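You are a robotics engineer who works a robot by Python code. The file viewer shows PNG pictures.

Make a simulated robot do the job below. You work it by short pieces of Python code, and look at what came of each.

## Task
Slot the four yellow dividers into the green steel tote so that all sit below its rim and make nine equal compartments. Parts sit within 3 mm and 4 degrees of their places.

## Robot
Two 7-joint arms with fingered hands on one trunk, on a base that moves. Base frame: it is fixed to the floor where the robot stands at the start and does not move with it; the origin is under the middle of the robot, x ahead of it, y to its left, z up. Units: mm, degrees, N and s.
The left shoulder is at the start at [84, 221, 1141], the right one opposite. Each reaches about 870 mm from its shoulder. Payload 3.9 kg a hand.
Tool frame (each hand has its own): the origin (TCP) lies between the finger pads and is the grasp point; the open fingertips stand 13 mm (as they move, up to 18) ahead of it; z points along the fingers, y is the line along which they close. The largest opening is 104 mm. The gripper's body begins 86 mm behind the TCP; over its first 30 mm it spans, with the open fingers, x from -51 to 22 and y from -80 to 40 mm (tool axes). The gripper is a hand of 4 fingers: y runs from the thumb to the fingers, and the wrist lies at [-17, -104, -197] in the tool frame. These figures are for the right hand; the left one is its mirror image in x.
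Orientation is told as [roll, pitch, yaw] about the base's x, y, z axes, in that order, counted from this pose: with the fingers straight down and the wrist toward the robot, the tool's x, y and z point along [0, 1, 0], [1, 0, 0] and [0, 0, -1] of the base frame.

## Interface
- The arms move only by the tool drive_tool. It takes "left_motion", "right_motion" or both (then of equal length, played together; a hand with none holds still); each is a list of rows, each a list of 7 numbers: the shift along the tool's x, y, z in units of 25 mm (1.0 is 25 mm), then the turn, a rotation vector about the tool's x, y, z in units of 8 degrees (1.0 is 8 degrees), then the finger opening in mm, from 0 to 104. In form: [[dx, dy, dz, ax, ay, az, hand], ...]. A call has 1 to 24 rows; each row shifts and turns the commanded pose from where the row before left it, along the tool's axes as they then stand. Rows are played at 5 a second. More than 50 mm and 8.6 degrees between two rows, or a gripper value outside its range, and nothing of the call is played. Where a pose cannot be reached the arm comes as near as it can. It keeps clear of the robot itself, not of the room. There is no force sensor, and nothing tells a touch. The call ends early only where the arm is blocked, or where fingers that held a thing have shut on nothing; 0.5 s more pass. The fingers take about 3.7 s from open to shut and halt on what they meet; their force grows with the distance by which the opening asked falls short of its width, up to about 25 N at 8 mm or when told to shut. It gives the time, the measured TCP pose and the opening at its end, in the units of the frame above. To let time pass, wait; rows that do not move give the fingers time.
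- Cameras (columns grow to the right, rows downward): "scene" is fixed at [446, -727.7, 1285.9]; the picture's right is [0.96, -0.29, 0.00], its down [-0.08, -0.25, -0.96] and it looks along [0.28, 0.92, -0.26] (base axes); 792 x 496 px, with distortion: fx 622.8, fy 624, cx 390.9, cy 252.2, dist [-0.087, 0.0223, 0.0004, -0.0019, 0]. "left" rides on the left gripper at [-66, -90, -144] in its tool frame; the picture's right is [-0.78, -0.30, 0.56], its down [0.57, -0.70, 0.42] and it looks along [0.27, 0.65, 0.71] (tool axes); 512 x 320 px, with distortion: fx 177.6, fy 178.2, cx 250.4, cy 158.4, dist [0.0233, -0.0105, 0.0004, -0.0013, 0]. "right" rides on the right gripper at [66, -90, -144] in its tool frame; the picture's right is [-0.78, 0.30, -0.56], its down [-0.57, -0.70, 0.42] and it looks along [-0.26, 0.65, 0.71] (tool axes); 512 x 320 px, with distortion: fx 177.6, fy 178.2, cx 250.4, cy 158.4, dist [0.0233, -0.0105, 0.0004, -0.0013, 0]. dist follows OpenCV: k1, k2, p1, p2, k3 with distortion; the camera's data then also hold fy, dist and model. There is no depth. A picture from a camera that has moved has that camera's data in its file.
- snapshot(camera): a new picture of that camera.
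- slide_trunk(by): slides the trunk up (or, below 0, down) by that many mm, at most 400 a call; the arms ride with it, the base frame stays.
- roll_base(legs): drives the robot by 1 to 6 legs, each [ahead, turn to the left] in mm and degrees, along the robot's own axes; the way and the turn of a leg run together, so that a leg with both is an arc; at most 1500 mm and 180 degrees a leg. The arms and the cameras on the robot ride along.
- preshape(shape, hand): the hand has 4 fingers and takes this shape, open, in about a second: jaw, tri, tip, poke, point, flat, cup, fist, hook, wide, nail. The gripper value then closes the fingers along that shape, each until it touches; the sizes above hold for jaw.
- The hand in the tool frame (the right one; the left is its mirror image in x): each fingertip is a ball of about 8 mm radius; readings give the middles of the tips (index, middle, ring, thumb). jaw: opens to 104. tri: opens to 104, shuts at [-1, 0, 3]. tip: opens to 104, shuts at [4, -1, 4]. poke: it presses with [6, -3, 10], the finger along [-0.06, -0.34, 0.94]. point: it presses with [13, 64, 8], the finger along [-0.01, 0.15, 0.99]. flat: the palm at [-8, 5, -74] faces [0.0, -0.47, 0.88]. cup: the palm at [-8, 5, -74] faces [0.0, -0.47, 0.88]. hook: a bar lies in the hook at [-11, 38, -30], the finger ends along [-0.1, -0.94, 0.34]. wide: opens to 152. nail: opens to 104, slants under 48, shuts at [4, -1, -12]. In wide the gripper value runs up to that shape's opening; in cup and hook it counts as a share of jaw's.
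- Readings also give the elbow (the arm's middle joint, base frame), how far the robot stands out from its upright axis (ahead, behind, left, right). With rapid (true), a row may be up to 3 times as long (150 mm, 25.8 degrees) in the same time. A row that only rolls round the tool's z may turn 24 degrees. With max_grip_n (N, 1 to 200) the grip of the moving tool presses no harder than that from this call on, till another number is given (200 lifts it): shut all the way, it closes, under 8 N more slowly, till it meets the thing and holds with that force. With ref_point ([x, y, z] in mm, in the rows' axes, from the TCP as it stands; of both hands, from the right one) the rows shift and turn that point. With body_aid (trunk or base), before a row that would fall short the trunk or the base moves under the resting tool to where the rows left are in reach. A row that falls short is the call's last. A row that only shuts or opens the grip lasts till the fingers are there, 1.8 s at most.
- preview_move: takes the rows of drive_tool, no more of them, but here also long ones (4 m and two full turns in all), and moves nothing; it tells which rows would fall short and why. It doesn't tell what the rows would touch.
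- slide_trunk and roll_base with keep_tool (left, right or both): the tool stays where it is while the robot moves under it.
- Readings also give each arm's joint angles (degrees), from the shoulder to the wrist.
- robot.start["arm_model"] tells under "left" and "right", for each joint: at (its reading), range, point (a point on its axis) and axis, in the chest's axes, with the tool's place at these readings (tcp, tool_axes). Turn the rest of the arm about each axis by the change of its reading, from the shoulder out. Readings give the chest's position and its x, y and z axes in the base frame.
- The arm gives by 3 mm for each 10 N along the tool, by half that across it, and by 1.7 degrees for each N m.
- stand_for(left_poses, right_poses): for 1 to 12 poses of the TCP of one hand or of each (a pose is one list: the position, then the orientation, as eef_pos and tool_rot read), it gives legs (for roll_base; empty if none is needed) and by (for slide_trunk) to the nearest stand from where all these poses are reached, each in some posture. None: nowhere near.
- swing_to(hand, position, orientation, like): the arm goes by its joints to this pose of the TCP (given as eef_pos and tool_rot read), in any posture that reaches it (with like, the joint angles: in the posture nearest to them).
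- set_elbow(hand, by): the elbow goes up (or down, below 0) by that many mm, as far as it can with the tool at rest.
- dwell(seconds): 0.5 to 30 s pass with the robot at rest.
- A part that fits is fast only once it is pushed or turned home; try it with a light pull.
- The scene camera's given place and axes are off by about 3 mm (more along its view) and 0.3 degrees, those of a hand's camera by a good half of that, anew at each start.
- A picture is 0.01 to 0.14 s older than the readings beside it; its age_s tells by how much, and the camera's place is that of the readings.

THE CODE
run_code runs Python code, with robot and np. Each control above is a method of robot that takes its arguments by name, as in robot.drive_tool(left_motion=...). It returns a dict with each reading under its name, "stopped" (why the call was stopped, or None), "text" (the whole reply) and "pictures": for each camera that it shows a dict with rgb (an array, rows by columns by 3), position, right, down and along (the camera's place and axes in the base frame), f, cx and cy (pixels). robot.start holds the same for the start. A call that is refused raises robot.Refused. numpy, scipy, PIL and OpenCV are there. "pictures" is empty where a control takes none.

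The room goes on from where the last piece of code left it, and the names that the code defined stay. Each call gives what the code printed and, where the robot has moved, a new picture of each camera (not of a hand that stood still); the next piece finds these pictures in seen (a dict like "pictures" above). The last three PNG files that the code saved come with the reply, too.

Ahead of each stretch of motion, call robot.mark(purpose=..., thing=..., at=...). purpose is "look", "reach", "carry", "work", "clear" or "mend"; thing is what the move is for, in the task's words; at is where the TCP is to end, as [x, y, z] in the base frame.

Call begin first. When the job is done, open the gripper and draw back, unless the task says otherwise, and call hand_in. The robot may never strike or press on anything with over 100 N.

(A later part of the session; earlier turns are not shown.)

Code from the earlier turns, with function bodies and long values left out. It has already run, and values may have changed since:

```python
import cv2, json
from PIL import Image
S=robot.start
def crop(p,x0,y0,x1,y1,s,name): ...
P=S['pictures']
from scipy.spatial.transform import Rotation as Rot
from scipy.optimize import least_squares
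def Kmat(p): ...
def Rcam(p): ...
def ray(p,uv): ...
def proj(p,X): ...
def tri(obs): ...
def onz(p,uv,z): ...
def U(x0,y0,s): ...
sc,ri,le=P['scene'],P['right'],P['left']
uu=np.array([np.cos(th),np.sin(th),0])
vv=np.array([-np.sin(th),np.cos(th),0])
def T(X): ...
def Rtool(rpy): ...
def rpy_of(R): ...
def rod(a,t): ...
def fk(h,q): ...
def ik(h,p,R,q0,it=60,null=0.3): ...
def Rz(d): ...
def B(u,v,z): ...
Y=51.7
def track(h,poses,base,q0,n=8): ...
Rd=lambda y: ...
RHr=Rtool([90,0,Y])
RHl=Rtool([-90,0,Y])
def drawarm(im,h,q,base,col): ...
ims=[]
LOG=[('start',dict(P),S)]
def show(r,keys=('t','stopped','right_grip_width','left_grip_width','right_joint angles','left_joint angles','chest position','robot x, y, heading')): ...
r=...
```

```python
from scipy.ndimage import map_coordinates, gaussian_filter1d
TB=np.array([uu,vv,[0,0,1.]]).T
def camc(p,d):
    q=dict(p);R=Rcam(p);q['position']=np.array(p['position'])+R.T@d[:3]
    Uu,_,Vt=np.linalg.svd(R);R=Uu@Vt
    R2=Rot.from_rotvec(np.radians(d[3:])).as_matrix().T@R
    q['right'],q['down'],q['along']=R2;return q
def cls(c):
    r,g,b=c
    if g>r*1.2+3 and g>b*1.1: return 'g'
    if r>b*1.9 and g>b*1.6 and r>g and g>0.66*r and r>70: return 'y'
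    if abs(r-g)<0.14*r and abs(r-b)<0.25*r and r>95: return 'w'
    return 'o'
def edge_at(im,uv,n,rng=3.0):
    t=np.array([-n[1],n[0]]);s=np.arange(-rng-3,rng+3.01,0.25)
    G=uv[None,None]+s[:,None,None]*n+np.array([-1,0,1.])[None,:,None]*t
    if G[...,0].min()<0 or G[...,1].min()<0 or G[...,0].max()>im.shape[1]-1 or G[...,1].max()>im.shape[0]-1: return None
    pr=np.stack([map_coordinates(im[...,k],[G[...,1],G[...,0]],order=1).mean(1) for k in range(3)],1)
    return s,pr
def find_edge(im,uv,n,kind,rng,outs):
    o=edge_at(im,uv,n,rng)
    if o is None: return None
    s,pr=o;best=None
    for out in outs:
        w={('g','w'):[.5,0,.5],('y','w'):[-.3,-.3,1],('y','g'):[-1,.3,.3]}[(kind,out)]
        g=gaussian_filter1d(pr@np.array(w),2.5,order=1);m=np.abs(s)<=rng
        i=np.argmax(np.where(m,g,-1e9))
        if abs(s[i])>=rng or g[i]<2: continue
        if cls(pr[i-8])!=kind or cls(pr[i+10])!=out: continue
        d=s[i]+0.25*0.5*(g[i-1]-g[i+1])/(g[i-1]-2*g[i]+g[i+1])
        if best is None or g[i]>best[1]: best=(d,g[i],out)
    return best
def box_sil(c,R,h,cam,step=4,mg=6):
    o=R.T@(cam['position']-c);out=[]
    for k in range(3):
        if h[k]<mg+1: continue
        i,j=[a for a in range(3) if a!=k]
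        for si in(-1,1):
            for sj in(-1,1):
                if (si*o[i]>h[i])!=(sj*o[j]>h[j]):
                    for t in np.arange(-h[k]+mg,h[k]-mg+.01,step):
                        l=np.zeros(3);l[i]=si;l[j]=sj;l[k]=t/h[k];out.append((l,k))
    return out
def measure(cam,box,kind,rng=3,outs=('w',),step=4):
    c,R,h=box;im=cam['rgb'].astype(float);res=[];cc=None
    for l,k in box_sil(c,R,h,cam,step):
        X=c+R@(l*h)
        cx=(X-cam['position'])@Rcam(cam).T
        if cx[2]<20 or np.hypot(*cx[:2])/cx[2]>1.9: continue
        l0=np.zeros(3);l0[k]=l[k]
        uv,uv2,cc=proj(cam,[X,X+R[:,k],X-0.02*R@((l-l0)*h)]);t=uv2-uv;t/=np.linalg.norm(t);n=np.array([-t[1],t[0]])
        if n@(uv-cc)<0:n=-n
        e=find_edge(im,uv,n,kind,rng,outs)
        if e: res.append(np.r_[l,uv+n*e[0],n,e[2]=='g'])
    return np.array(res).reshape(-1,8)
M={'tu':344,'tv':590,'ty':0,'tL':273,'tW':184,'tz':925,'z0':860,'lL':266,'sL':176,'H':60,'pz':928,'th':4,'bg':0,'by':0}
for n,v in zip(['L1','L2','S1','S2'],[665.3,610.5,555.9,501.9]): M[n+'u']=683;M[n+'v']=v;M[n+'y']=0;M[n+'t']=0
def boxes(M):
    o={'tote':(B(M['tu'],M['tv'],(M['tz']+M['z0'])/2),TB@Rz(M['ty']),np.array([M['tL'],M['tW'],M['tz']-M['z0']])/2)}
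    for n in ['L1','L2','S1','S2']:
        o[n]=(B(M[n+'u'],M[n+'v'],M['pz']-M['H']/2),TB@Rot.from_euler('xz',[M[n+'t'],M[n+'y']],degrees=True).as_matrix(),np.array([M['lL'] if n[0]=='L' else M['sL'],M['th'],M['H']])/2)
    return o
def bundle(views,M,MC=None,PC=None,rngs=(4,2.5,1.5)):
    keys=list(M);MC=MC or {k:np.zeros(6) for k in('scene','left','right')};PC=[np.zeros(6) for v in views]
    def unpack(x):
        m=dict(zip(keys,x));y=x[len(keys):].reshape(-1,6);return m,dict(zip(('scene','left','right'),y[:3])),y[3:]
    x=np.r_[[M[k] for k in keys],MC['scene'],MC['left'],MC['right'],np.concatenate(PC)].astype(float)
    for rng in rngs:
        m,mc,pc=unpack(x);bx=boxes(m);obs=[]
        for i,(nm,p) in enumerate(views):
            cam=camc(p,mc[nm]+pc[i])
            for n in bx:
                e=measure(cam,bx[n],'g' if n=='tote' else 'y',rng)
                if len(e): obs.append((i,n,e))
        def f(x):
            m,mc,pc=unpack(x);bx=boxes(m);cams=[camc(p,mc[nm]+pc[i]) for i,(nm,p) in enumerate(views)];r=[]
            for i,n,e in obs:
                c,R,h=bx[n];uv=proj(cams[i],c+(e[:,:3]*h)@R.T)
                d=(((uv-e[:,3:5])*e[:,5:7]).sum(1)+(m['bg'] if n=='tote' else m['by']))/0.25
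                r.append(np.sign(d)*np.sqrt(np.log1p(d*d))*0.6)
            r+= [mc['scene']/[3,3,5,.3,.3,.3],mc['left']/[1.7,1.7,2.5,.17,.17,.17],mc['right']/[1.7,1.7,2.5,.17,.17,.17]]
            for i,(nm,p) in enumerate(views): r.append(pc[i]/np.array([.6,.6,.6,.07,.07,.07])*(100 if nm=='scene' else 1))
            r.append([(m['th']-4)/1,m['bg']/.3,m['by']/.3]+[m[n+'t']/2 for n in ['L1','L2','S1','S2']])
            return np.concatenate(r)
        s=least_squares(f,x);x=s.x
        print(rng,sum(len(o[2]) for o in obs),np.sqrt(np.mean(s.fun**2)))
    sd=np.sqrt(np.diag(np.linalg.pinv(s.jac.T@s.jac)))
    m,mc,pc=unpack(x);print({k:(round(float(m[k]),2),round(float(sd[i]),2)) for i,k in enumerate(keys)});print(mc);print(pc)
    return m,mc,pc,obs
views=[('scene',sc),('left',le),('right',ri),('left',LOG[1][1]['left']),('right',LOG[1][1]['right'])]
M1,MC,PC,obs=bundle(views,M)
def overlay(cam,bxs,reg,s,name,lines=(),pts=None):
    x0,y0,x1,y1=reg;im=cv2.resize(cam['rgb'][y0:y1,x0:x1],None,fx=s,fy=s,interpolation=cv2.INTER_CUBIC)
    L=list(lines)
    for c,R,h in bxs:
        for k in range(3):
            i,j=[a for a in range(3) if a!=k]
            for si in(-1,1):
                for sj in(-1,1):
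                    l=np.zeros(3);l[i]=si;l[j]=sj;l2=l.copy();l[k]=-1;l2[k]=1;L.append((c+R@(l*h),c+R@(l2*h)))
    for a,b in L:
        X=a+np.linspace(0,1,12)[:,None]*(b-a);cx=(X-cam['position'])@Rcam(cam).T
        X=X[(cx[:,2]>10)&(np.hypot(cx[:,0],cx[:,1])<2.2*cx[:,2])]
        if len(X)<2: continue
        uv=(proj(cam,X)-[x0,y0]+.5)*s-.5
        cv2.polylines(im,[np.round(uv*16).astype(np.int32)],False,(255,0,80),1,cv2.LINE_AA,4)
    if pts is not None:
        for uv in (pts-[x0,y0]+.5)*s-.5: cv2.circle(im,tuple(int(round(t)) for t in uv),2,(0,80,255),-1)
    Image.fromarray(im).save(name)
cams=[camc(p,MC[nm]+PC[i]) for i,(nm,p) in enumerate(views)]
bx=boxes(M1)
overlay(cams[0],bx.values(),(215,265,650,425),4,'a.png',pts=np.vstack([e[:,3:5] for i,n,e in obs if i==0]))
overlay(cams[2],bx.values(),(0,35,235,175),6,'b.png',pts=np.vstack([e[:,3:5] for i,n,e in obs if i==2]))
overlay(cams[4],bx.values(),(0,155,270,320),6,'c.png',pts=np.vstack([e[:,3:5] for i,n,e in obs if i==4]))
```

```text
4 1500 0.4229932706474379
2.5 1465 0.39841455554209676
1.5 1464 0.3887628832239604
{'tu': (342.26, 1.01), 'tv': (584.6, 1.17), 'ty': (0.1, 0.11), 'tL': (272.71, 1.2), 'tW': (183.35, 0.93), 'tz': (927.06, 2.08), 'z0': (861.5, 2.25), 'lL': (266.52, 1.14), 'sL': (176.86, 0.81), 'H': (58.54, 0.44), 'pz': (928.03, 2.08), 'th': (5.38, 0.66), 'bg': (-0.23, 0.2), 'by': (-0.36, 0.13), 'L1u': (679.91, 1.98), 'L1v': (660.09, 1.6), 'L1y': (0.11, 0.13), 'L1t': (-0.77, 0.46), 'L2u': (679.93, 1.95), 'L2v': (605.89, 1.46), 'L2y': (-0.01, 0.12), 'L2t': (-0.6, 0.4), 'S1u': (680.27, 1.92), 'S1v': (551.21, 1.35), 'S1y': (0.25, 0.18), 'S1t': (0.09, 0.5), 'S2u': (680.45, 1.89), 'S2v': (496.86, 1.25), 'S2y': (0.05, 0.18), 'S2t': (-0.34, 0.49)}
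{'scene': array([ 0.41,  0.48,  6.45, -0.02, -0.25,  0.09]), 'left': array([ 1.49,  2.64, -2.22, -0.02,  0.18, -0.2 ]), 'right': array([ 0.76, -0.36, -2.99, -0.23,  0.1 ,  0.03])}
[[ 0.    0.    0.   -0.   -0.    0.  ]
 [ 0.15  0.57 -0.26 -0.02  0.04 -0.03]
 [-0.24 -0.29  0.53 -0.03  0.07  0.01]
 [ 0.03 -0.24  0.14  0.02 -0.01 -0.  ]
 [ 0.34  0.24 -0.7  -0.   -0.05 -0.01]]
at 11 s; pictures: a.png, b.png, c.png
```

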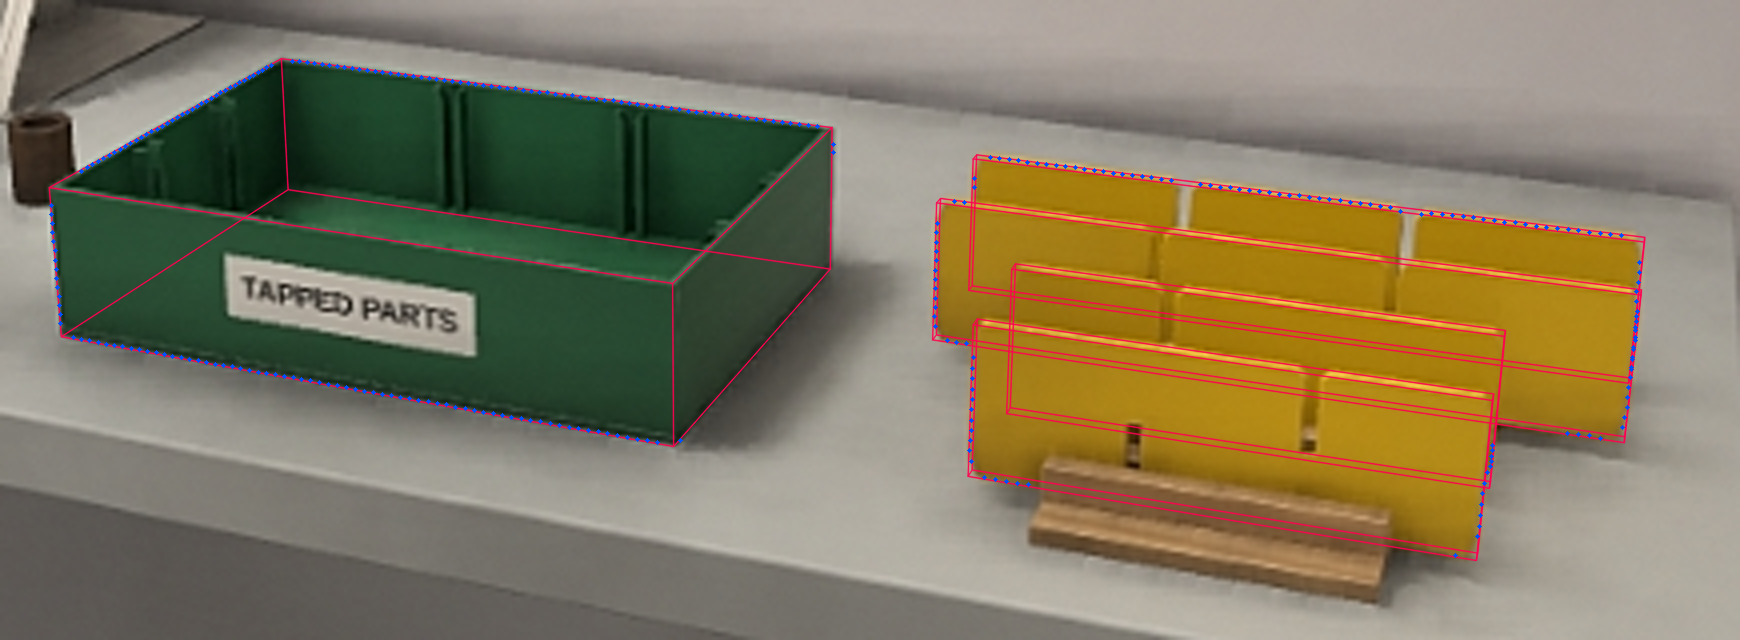

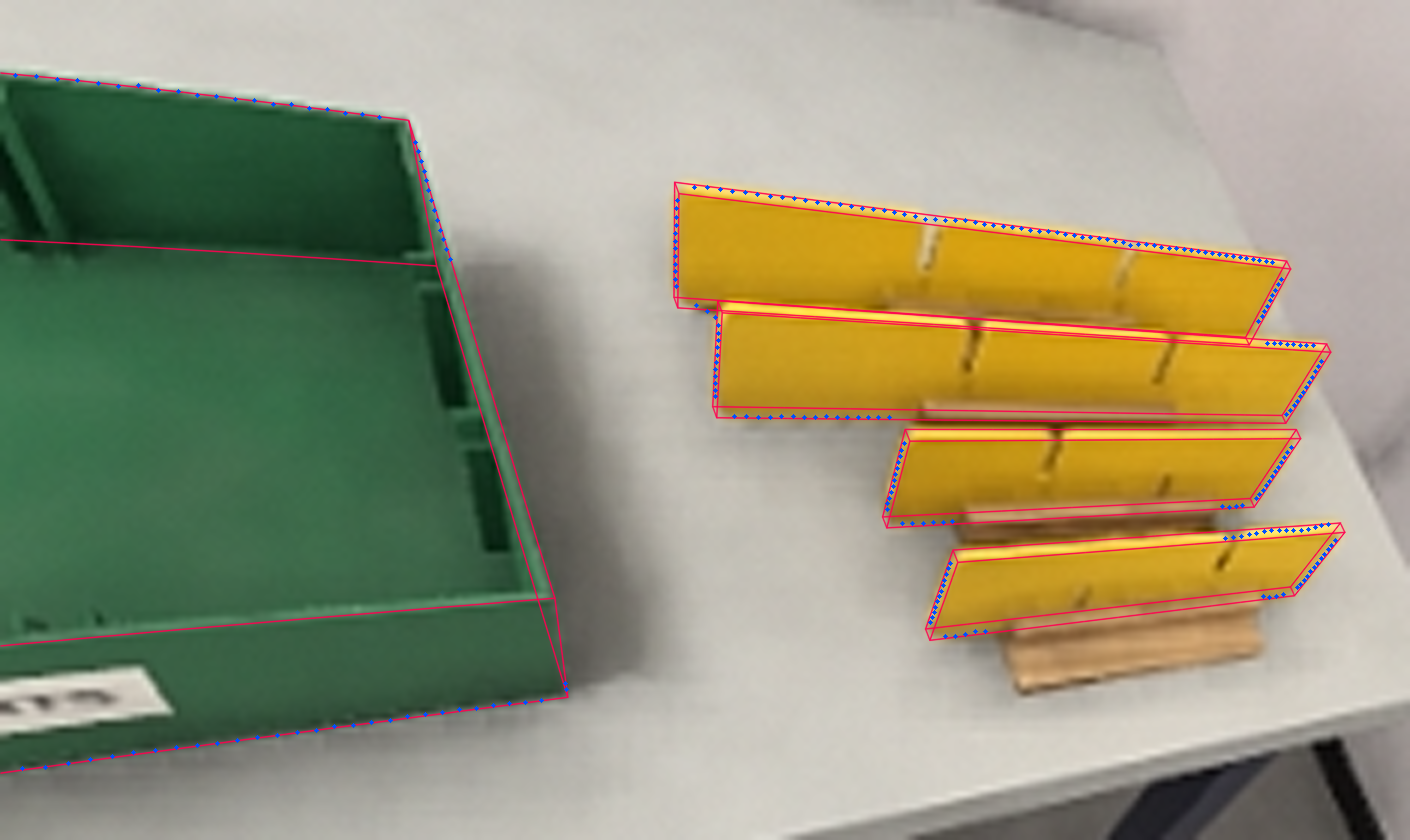

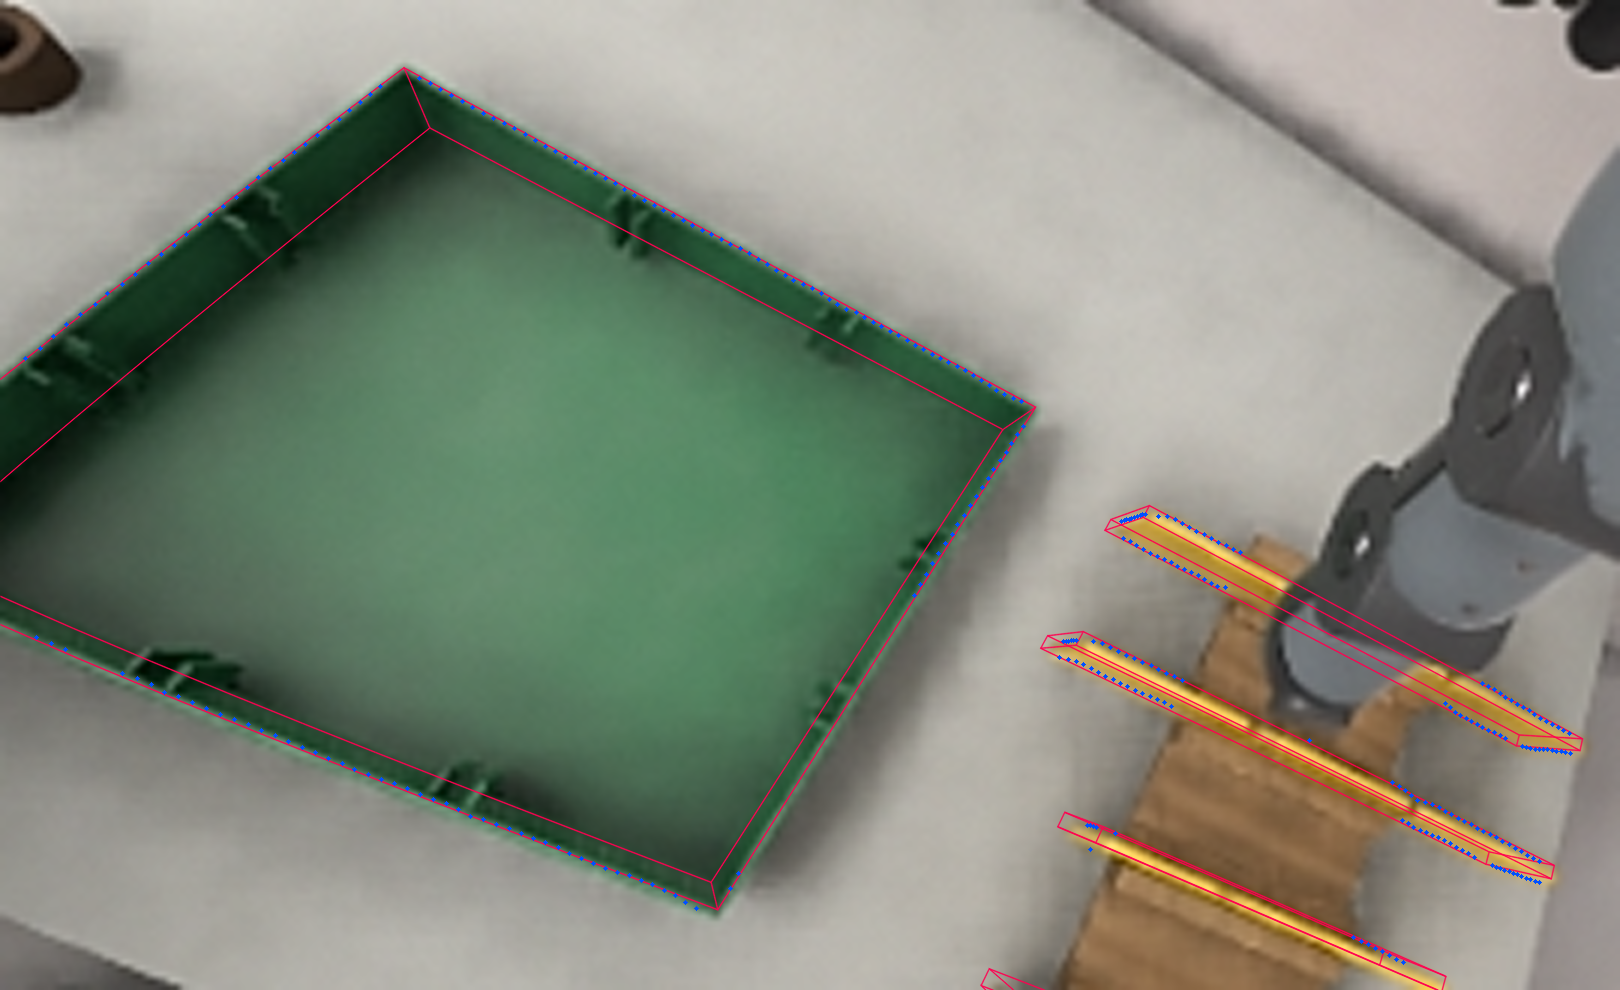

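```python
from scipy.spatial.transform import Slerp
def pose(r,h): return np.array(r[h+'_eef_pos'],float),Rtool(r[h+'_tool_rot'])
CMD={h:pose(r,h) for h in('left','right')};GR={'left':104.,'right':104.}
def path(h,wps,vmax=40,wmax=7.5,blend=25,n=None,nmin=2):
    ps=[CMD[h][0]]+[w[0] for w in wps];Rs=Rot.from_matrix([CMD[h][1]]+[w[1] for w in wps])
    seg=[max(np.linalg.norm(ps[i+1]-ps[i])/vmax,np.degrees((Rs[i+1]*Rs[i].inv()).magnitude())/wmax,1e-3) for i in range(len(wps))]
    k=np.r_[0,np.cumsum(seg)];s=np.linspace(0,k[-1],600)
    Pp=np.stack([np.interp(s,k,np.array(ps)[:,j]) for j in range(3)],1);RR=Slerp(k,Rs)(np.minimum(s,k[-1]))
    if len(wps)>1 and blend:
        w=min(250,max(1,int(blend/vmax/k[-1]*600)))
        ext=np.vstack([2*Pp[0]-Pp[w:0:-1],Pp,2*Pp[-1]-Pp[-2:-w-2:-1]])
        Pp=np.stack([np.convolve(ext[:,j],np.ones(2*w+1)/(2*w+1),'valid') for j in range(3)],1)
    if n is None: n=max(nmin,int(np.ceil(k[-1]+1.9)))
    v=np.ones(n)
    if n>=4: v[0]=v[-1]=.35;v[1]=v[-2]=.72
    elif n==3: v[0]=v[-1]=.6
    f=np.cumsum(v)/v.sum();idx=np.round(f*599).astype(int)
    return [(Pp[i],RR[int(i)].as_matrix()) for i in idx]
def rows_of(h,poses,g=None):
    p,R=CMD[h];rows=[];n=len(poses)
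    gs=np.full(n,GR[h]) if g is None else (np.full(n,g) if np.isscalar(g) else np.array(g))
    for (p1,R1),gi in zip(poses,gs):
        rows.append([*(R.T@(p1-p)/25),*(np.degrees(Rot.from_matrix(R.T@R1).as_rotvec())/8),gi]);p,R=p1,R1
    return [[float(a) for a in x] for x in rows]
def play(right=None,left=None,gr=None,gl=None,**kw):
    global r
    a={}
    if right: a['right_motion']=rows_of('right',right,gr)
    if left: a['left_motion']=rows_of('left',left,gl)
    r=robot.drive_tool(**a,**kw)
    for h,ps in(('right',right),('left',left)):
        if ps:
            CMD[h]=ps[-1];GR[h]=a[h+'_motion'][-1][6];p,R=pose(r,h)
            print(h,'n',len(ps),'cmd',T(CMD[h][0]),'err',T(p-CMD[h][0]),T(np.degrees(Rot.from_matrix(R@CMD[h][1].T).as_rotvec())),'grip',r[h+'_grip_width'],'q',r[h+'_joint angles'],'tips',np.array(r[h+'_fingertips']).tolist())
    print('t',r['t'],'stopped',r['stopped'],'chest',r['chest position'])
    if r['stopped']: print(r['text']);raise RuntimeError('stopped')
    return r
def prev(right=None,left=None):
    a={}
    if right: a['right_motion']=rows_of('right',right)
    if left: a['left_motion']=rows_of('left',left)
    t=robot.preview_move(**a);print(t['text']);return t
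pp=path('right',[(B(679,606,1000),Rd(0)),(B(679,606,960),Rd(0))])
print(len(pp));prev(right=pp)
robot.mark(purpose='reach',thing='first long yellow divider',at=B(679,606,915).tolist())
r=robot.preshape(shape='tri',hand='right');print(r['right_fingertips'])
play(right=pp,gr=28)
print(r['text'])
```

```text
13
every row is in reach
right fingertips at the last pose, as now bent (base frame): [[935.0, 110.0, 957.0], [954.0, 97.0, 956.0], [973.0, 82.0, 960.0], [871.0, 9.0, 959.0]]
[[12.4, 58.7, 3.3], [-11.7, 60.3, 4.4], [-30.1, -7.1, -49.2], [0.5, -59.8, 0.2]]
right n 13 cmd [679. 606. 960.] err [-1.49  1.32 -0.2 ] [ 0.   0.  -0.1] grip 28.1 q [59.1, 83.6, -80.5, 93.2, -111.9, 32.3, -140.4] tips [[8.9, 21.9, 4.6], [-10.9, 21.7, 4.0], [-30.6, -6.6, -54.6], [0.8, -22.6, 3.7]]
t 15.2 stopped None chest [287.5, -201.1, 1305.3]
t: 15.2
left_eef_pos: [428.6, 377.2, 1107.4]
left_tool_rot: [0.0, 0.0, 52.1]
left_grip_width: 103.5
left_shape: jaw
left_fingertips: [[-12.1, 59.2, 2.0], [11.6, 60.0, 3.6], [35.1, 60.1, 0.1], [-0.3, -60.1, 0.5]]
left_joint angles: [18.4, 44.5, -13.5, 128.0, 32.5, -93.7, 38.9]
left_elbow: [75.7, 200.1, 1116.8]
right_eef_pos: [908.1, 56.7, 959.8]
right_tool_rot: [0.0, 0.0, 51.6]
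right_grip_width: 28.1
right_shape: tri
right_fingertips: [[8.9, 21.9, 4.6], [-10.9, 21.7, 4.0], [-30.6, -6.6, -54.6], [0.8, -22.6, 3.7]]
right_joint angles: [59.1, 83.6, -80.5, 93.2, -111.9, 32.3, -140.4]
right_elbow: [795.9, -329.7, 1324.8]
right joints allow a turn about the tool's z of: [360.0, 0.0]
trunk travel left (down, up): [-758.0, 182.0]
robot x, y, heading: [286.2, -204.0, 52.1]
stands out: [644.0, 241.0, 492.0, 552.0]
chest position: [287.5, -201.1, 1305.3]
chest axes: [[0.6133, 0.7899, -0.0003], [-0.7899, 0.6133, 0.0], [0.0002, 0.0002, 1.0]]
at 15 s; pictures: scene, right
```

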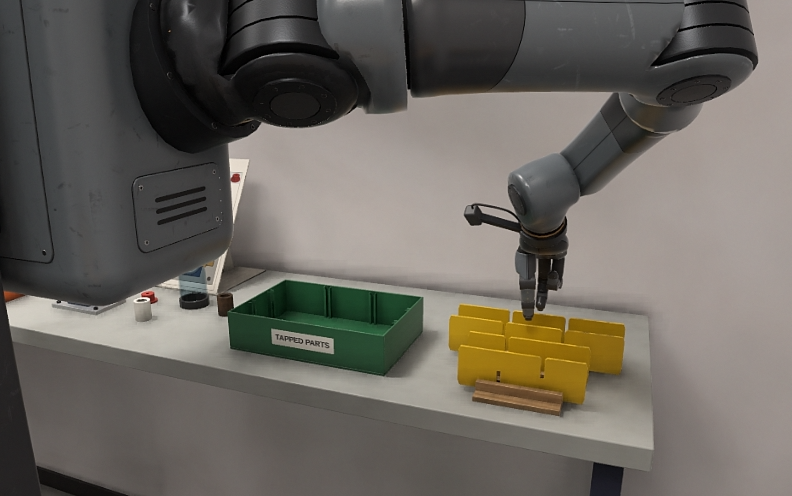

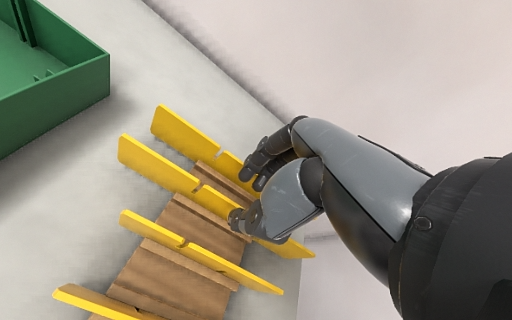

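```python
LOG.append(('preL2',dict(seen),r));print(seen.keys())
views.append(('right',seen['right']))
M1,MC,PC,obs=bundle(views,M1,MC,rngs=(3,1.5))
cams=[camc(p,MC[nm]+PC[i]) for i,(nm,p) in enumerate(views)]
bx=boxes(M1)
overlay(cams[5],bx.values(),(40,90,330,320),5,'a.png',pts=np.vstack([e[:,3:5] for i,n,e in obs if i==5]))
crop(seen['right'],100,90,330,310,6,'b.png')
p,R=pose(r,'right');print(R.T@(seen['right']['position']-p),Rcam(seen['right'])@R)
for nm,pics,rr in LOG[:2]:
    p,R=pose(rr,'right');print(R.T@(pics['right']['position']-p))
    p,R=pose(rr,'left');print(R.T@(pics['left']['position']-p))
```

```text
dict_keys(['scene', 'right', 'left'])
3 1686 0.4168692386120276
1.5 1674 0.3873155690377138
{'tu': (343.57, 0.79), 'tv': (585.22, 0.84), 'ty': (0.06, 0.11), 'tL': (273.86, 0.73), 'tW': (184.38, 0.56), 'tz': (926.73, 1.58), 'z0': (860.8, 1.63), 'lL': (265.86, 0.71), 'sL': (176.31, 0.52), 'H': (58.02, 0.34), 'pz': (927.5, 1.57), 'th': (4.51, 0.31), 'bg': (-0.47, 0.14), 'by': (-0.19, 0.06), 'L1u': (681.12, 1.24), 'L1v': (660.14, 1.15), 'L1y': (-0.02, 0.12), 'L1t': (-0.77, 0.32), 'L2u': (681.09, 1.21), 'L2v': (605.63, 1.09), 'L2y': (0.02, 0.11), 'L2t': (-0.41, 0.26), 'S1u': (681.26, 1.18), 'S1v': (550.88, 1.05), 'S1y': (-0.01, 0.12), 'S1t': (-0.05, 0.28), 'S2u': (681.45, 1.17), 'S2v': (496.65, 1.02), 'S2y': (0.01, 0.17), 'S2t': (-0.44, 0.45)}
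{'scene': array([ 0.67,  0.33,  6.71, -0.06, -0.2 ,  0.09]), 'left': array([ 1.7 ,  2.07, -1.76,  0.03,  0.21, -0.17]), 'right': array([ 0.71, -1.32, -1.81, -0.33,  0.1 ,  0.01])}
[[ 0.    0.    0.   -0.   -0.    0.  ]
 [ 0.    0.59 -0.12 -0.02  0.02 -0.01]
 [ 0.28 -0.24  0.29 -0.03  0.09  0.04]
 [ 0.21 -0.33  0.02  0.02  0.01 -0.02]
 [ 0.64  0.48 -0.83 -0.06  0.01  0.01]
 [-0.84 -0.4   0.44  0.03 -0.09 -0.05]]
[  65.3   -90.04 -141.3 ] [[-0.78  0.3  -0.56]
 [-0.57 -0.7   0.42]
 [-0.26  0.65  0.71]]
[  68.66  -89.78 -141.8 ]
[ -65.56  -89.23 -146.06]
[  66.74  -88.46 -142.25]
[ -66.56  -91.19 -144.02]
at 15 s; pictures: a.png, b.png
```

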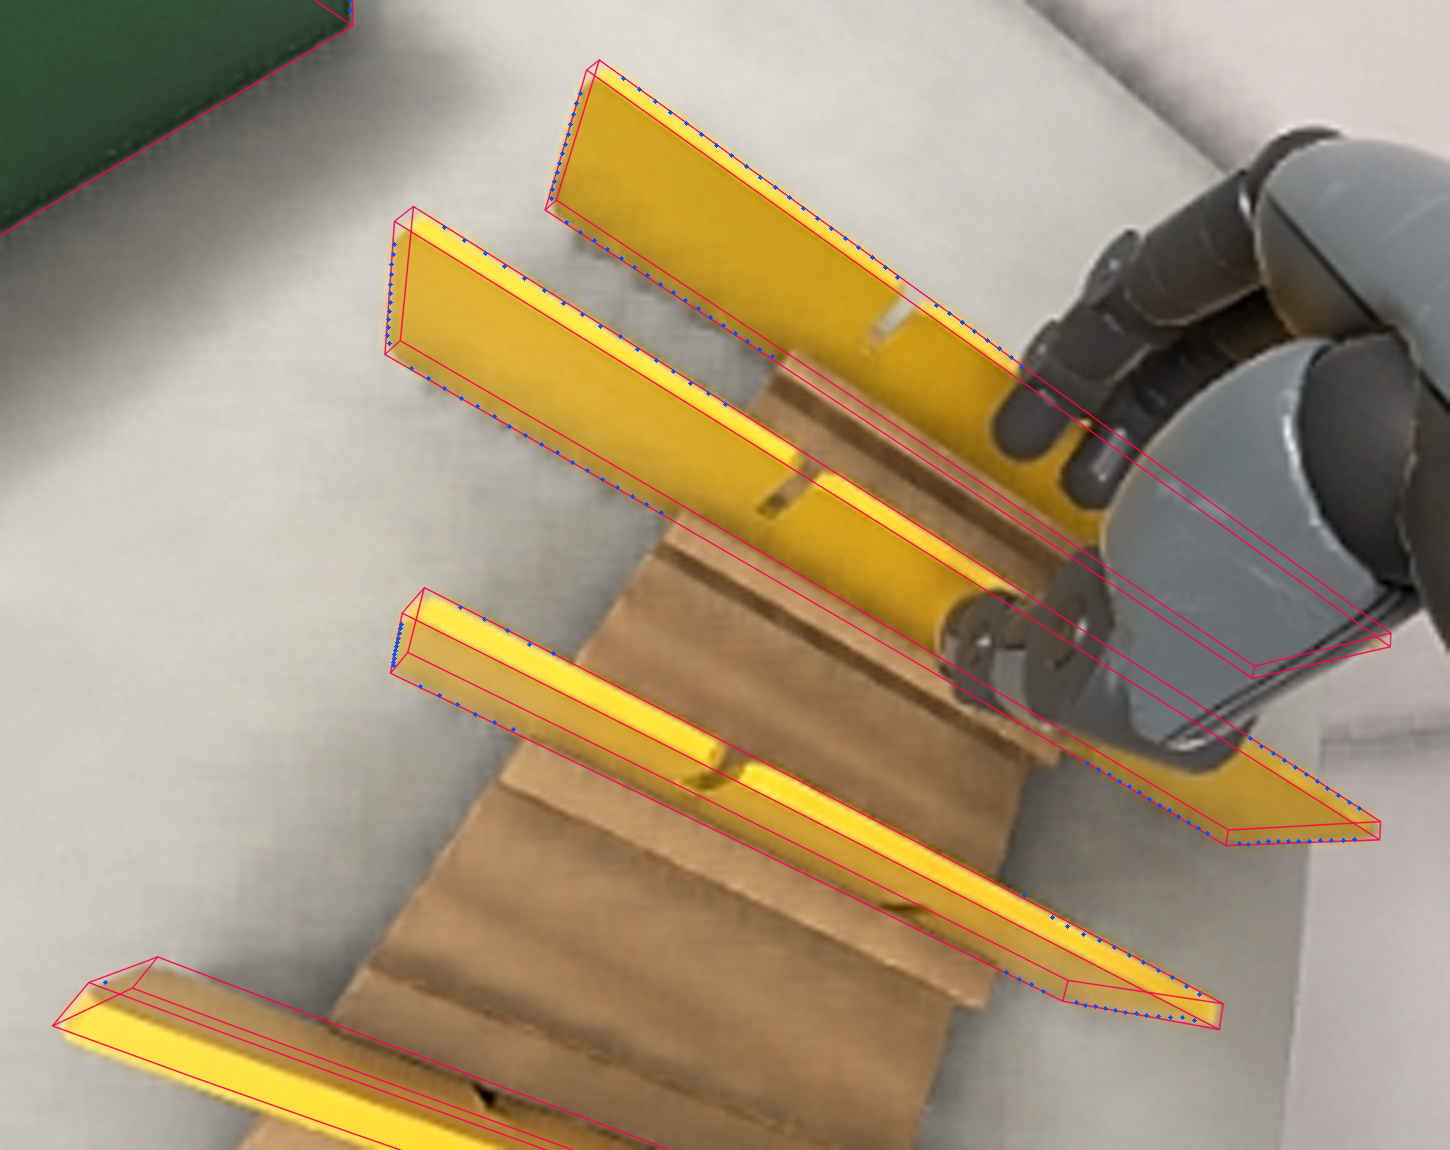

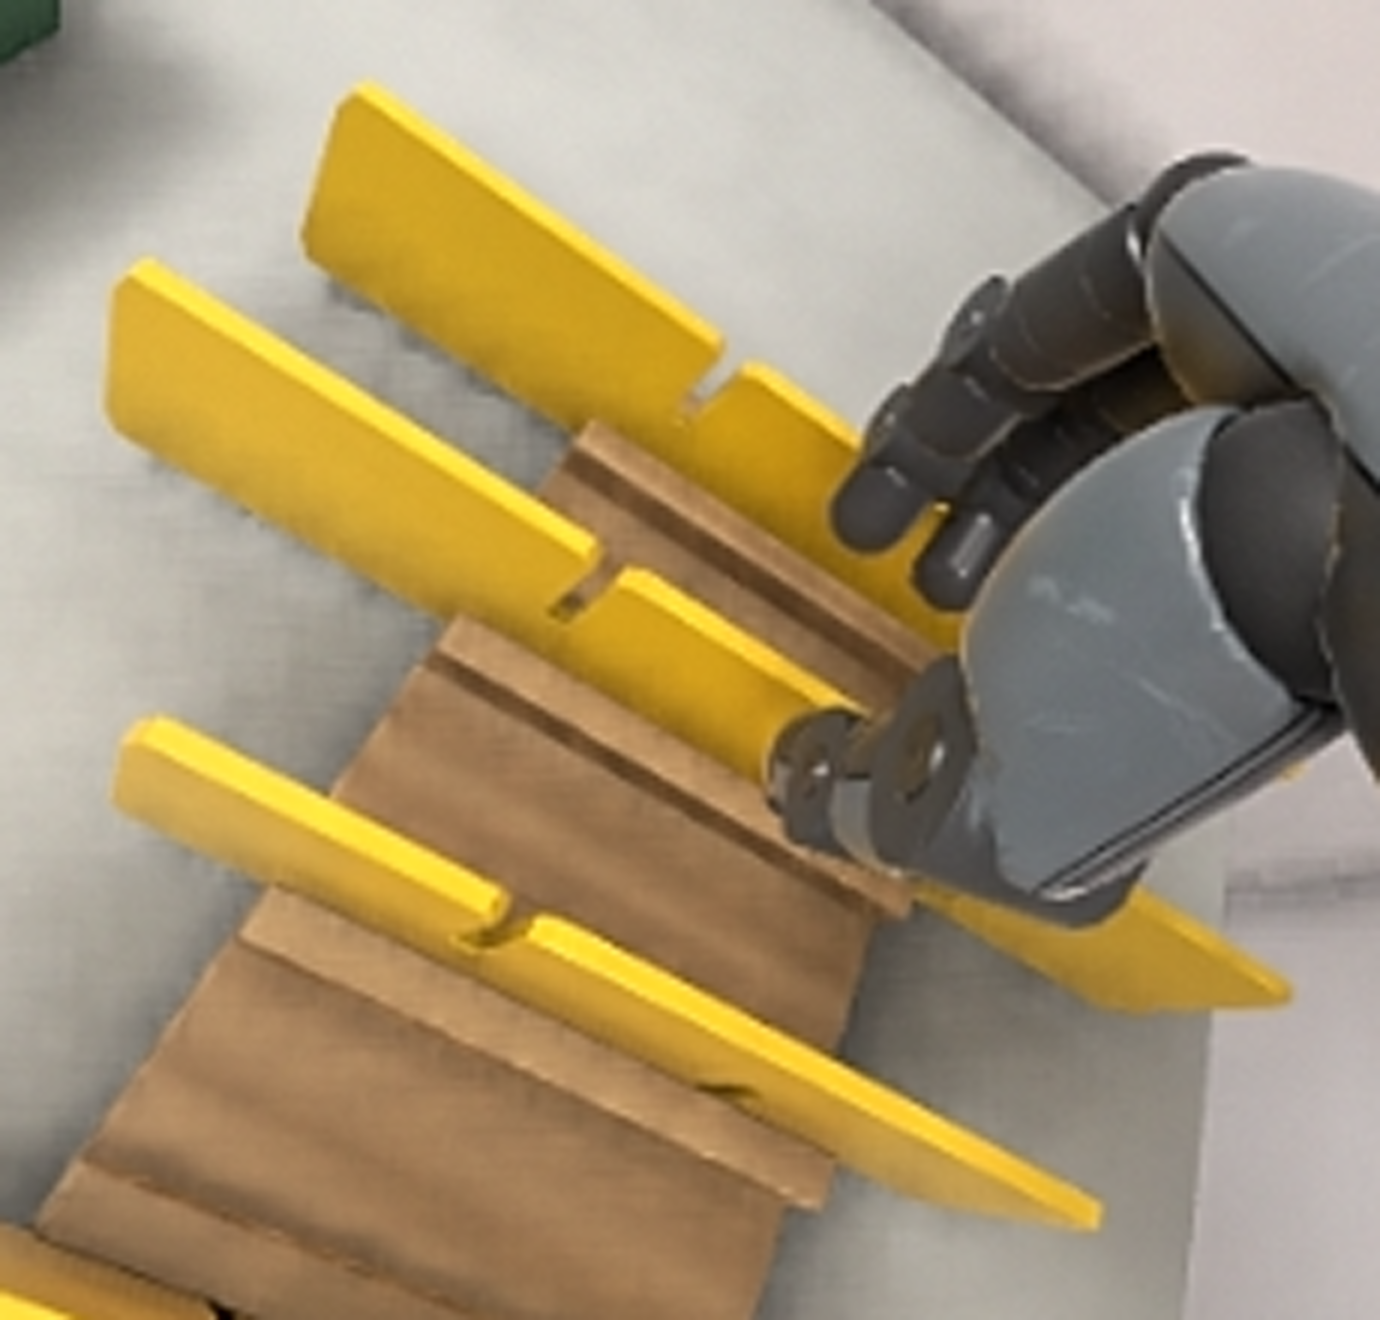

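```python
robot.mark(purpose='reach',thing='first long yellow divider',at=B(680.5,605.3,914).tolist())
pp=path('right',[(B(680.5,605.3,914),Rd(0))],vmax=20)
play(right=pp+[pp[-1]],gr=[28]*(len(pp)-2)+[24,20,0])
LOG.append(('gripL2',{k:robot.snapshot(camera=k)['pictures'][k] for k in('right','scene')},r))
crop(LOG[-1][1]['right'],70,60,330,280,5,'a.png')
```

```text
right n 6 cmd [680.5 605.3 914. ] err [-1.69  1.51 -0.3 ] [0. 0. 0.] grip 0.6 q [55.8, 79.0, -81.3, 88.7, -116.7, 28.7, -137.5] tips [[6.9, 5.6, 3.6], [-10.4, 5.7, 3.0], [-30.2, -6.1, -62.8], [0.2, -8.8, 1.7]]
t 18.8 stopped None chest [287.7, -201.0, 1306.7]
at 19 s; pictures: scene, right, a.png
```

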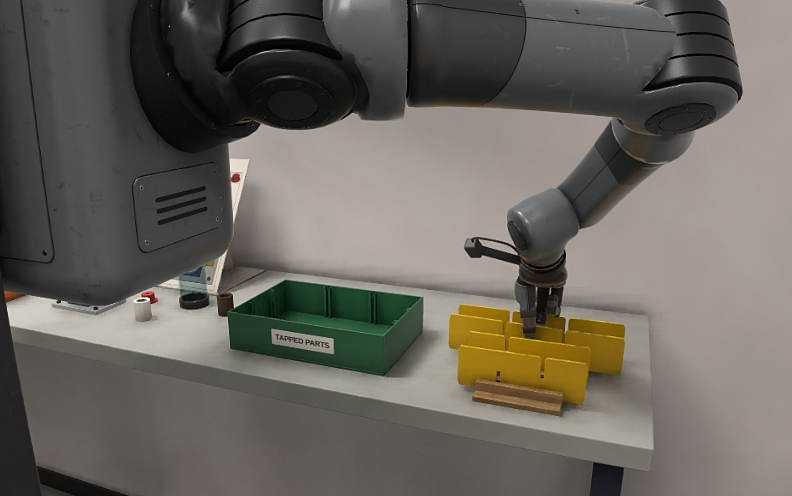

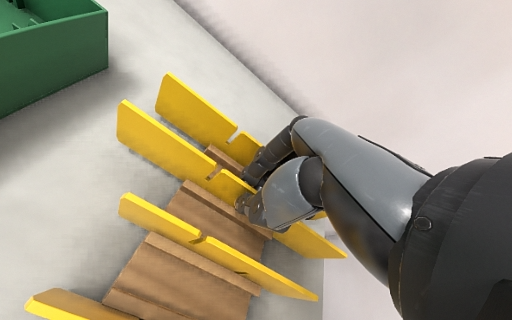

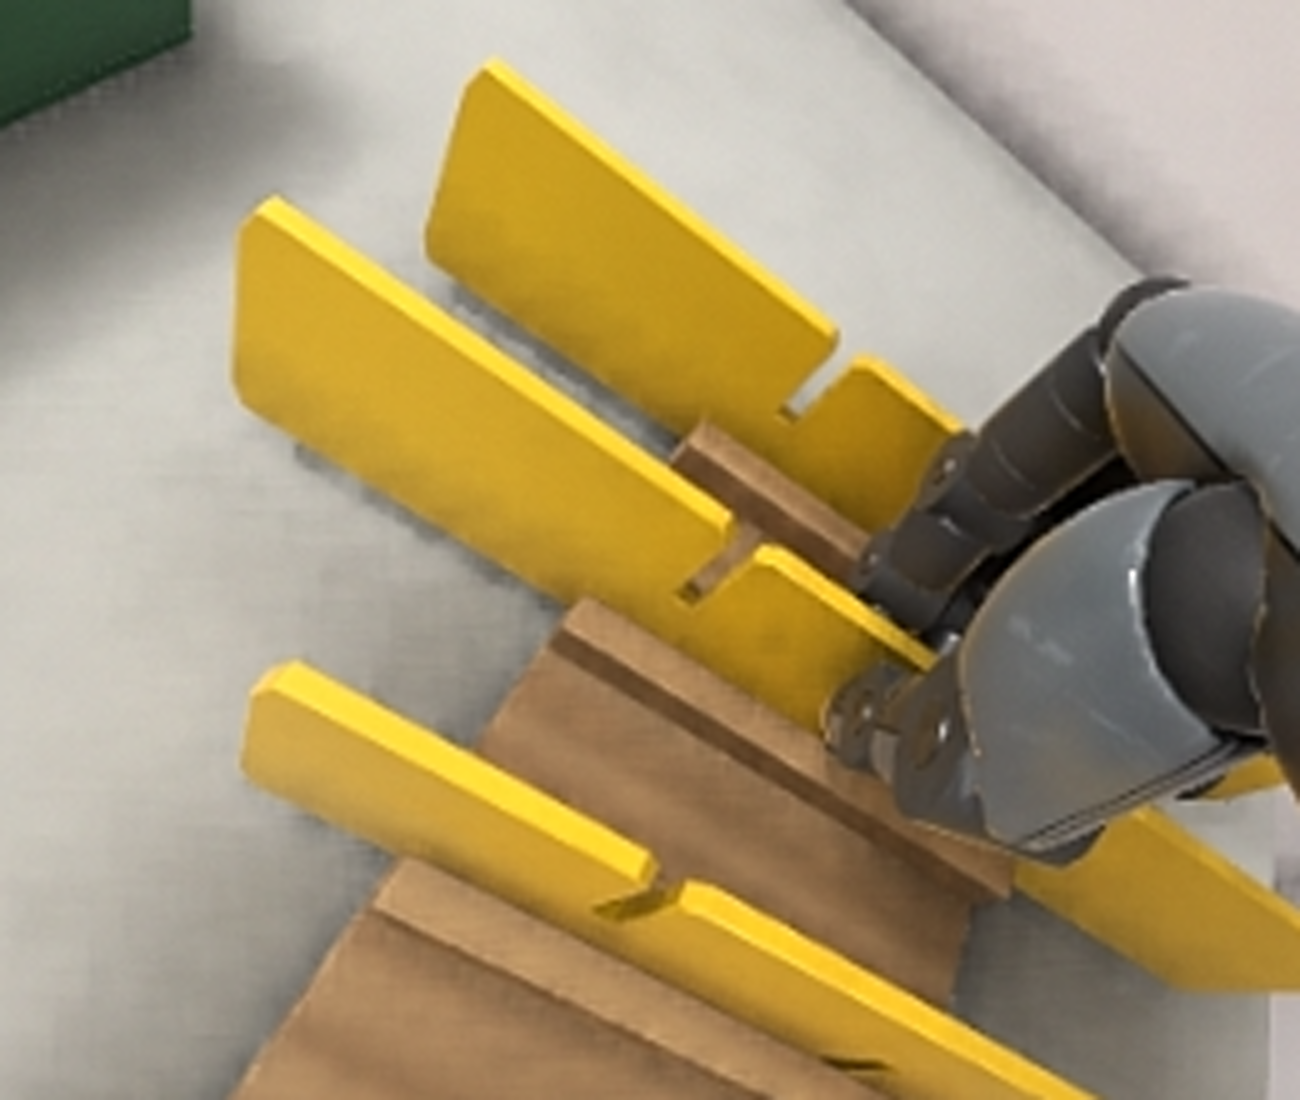

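```python
def fit_plate(pics,c0,Rp0,hl,rngs=(7,4,2,1.5),static=('tote',),tote_free=False,verbose=True):
    names=list(pics);h=np.array([hl,M1['th'],M1['H']])/2
    def unpack(x):
        m=dict(M1);m['tu']+=x[6];m['tv']+=x[7];m['ty']+=x[8];bx={k:v for k,v in boxes(m).items() if k in static}
        bx['P']=(c0+TB@x[:3],Rot.from_rotvec(np.radians(TB@x[3:6])).as_matrix()@Rp0,h)
        return bx,{nm:camc(pics[nm],MC[nm]+x[10+6*i:16+6*i]) for i,nm in enumerate(names)}
    x=np.zeros(10+6*len(names))
    for rng in rngs:
        bx,cams=unpack(x);obs=[]
        for nm in names:
            for n in bx:
                e=measure(cams[nm],bx[n],'g' if n=='tote' else 'y',rng if n=='P' else min(rng,3),outs=('w','g') if n=='P' else ('w',),step=3 if n=='P' else 5)
                if len(e): obs.append((nm,n,e))
        def f(x):
            bx,cams=unpack(x);rr=[]
            for nm,n,e in obs:
                c,R,hh=bx[n];uv=proj(cams[nm],c+(e[:,:3]*hh)@R.T)
                bias=M1['bg'] if n=='tote' else np.where(e[:,7]>0,x[9],M1['by'])
                d=(((uv-e[:,3:5])*e[:,5:7]).sum(1)+bias)/(0.25*max(1,rng/2))
                rr.append(np.sign(d)*np.sqrt(np.log1p(d*d))*0.6)
            for i,nm in enumerate(names): rr.append(x[10+6*i:16+6*i]/np.array([.8,.8,.8,.08,.08,.08])*(30 if nm=='scene' else 1))
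            rr+=[x[:6]/[20,20,20,10,10,10],x[6:9]/(np.array([5,5,2]) if tote_free else .01),[x[9]/.2]]
            return np.concatenate(rr)
        s=least_squares(f,x);x=s.x
    sd=np.sqrt(np.diag(np.linalg.pinv(s.jac.T@s.jac)));bx,cams=unpack(x);c,R,_=bx['P']
    if verbose:
        print('n',{nm:len(e) for nm,n,e in obs if n=='P'},'rms',np.sqrt(np.mean(s.fun**2)).round(2),'tote',x[6:9],'bias',x[9].round(2),'cam',x[10:])
        print('centre',T(c),'rot(uvz)',x[3:6],'sd',sd[:6])
        for sx in(-1,1): print(' end',sx,'-z',T(c+R@(h*[sx,0,-1])),'+z',T(c+R@(h*[sx,0,1])))
    return bx,cams,obs
def snaps(ks=('right','left','scene')): return {k:robot.snapshot(camera=k)['pictures'][k] for k in ks}
bx,cams,obs=fit_plate({k:seen[k] for k in('right','scene')},boxes(M1)['L2'][0],TB,M1['lL'],static=('tote','L1','S1','S2'),rngs=(3,2,1.5))
p,R=pose(r,'right');print(R.T@(seen['right']['position']-p))
```

```text
n {'right': 114, 'scene': 38} rms 0.34 tote [0. 0. 0.] bias 0.0 cam [-2.41  0.18  1.25  0.01 -0.12 -0.1   0.    0.01 -0.   -0.    0.   -0.  ]
centre [681.5  604.62 899.42] rot(uvz) [0.56 0.78 0.03] sd [0.13 0.12 0.26 0.14 0.12 0.06]
 end -1 -z [548.18 604.81 872.22] +z [548.97 604.25 930.24]
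 end 1 -z [814.02 604.99 868.61] +z [814.81 604.42 926.63]
[  64.67  -88.66 -143.9 ]
at 19 s; pictures: none, as the robot has not moved
```

```python
robot.mark(purpose='carry',thing='first long yellow divider',at=B(343,615,908).tolist())
def Rw(a,b,c): return Rot.from_rotvec(np.radians(TB@np.array([a,b,c]))).as_matrix()
R1=Rw(0,-0.8,0)@Rd(0)
pp=path('right',[(B(680.5,605.3,955),Rd(0)),(B(672,606,1003),R1),(B(360,615.5,1003),R1),(B(343,615.5,984),R1)],vmax=30,blend=18)
play(right=pp)
pics=snaps();LOG.append(('overA',pics,r))
crop(pics['right'],40,40,370,300,4,'a.png');crop(pics['left'],300,0,512,245,5,'b.png')
```

```text
right n 17 cmd [343.  615.5 984. ] err [-0.73 -0.13  1.6 ] [0.2 0.1 0. ] grip 0.6 q [74.4, 38.5, -77.4, 87.3, -133.6, 67.3, -105.9] tips [[6.7, 7.0, 4.5], [-10.4, 5.7, 3.0], [-30.2, -4.8, -65.0], [0.2, -8.8, 1.7]]
t 22.5 stopped None chest [287.4, -201.1, 1307.0]
at 23 s; pictures: scene, right, a.png, b.png
```

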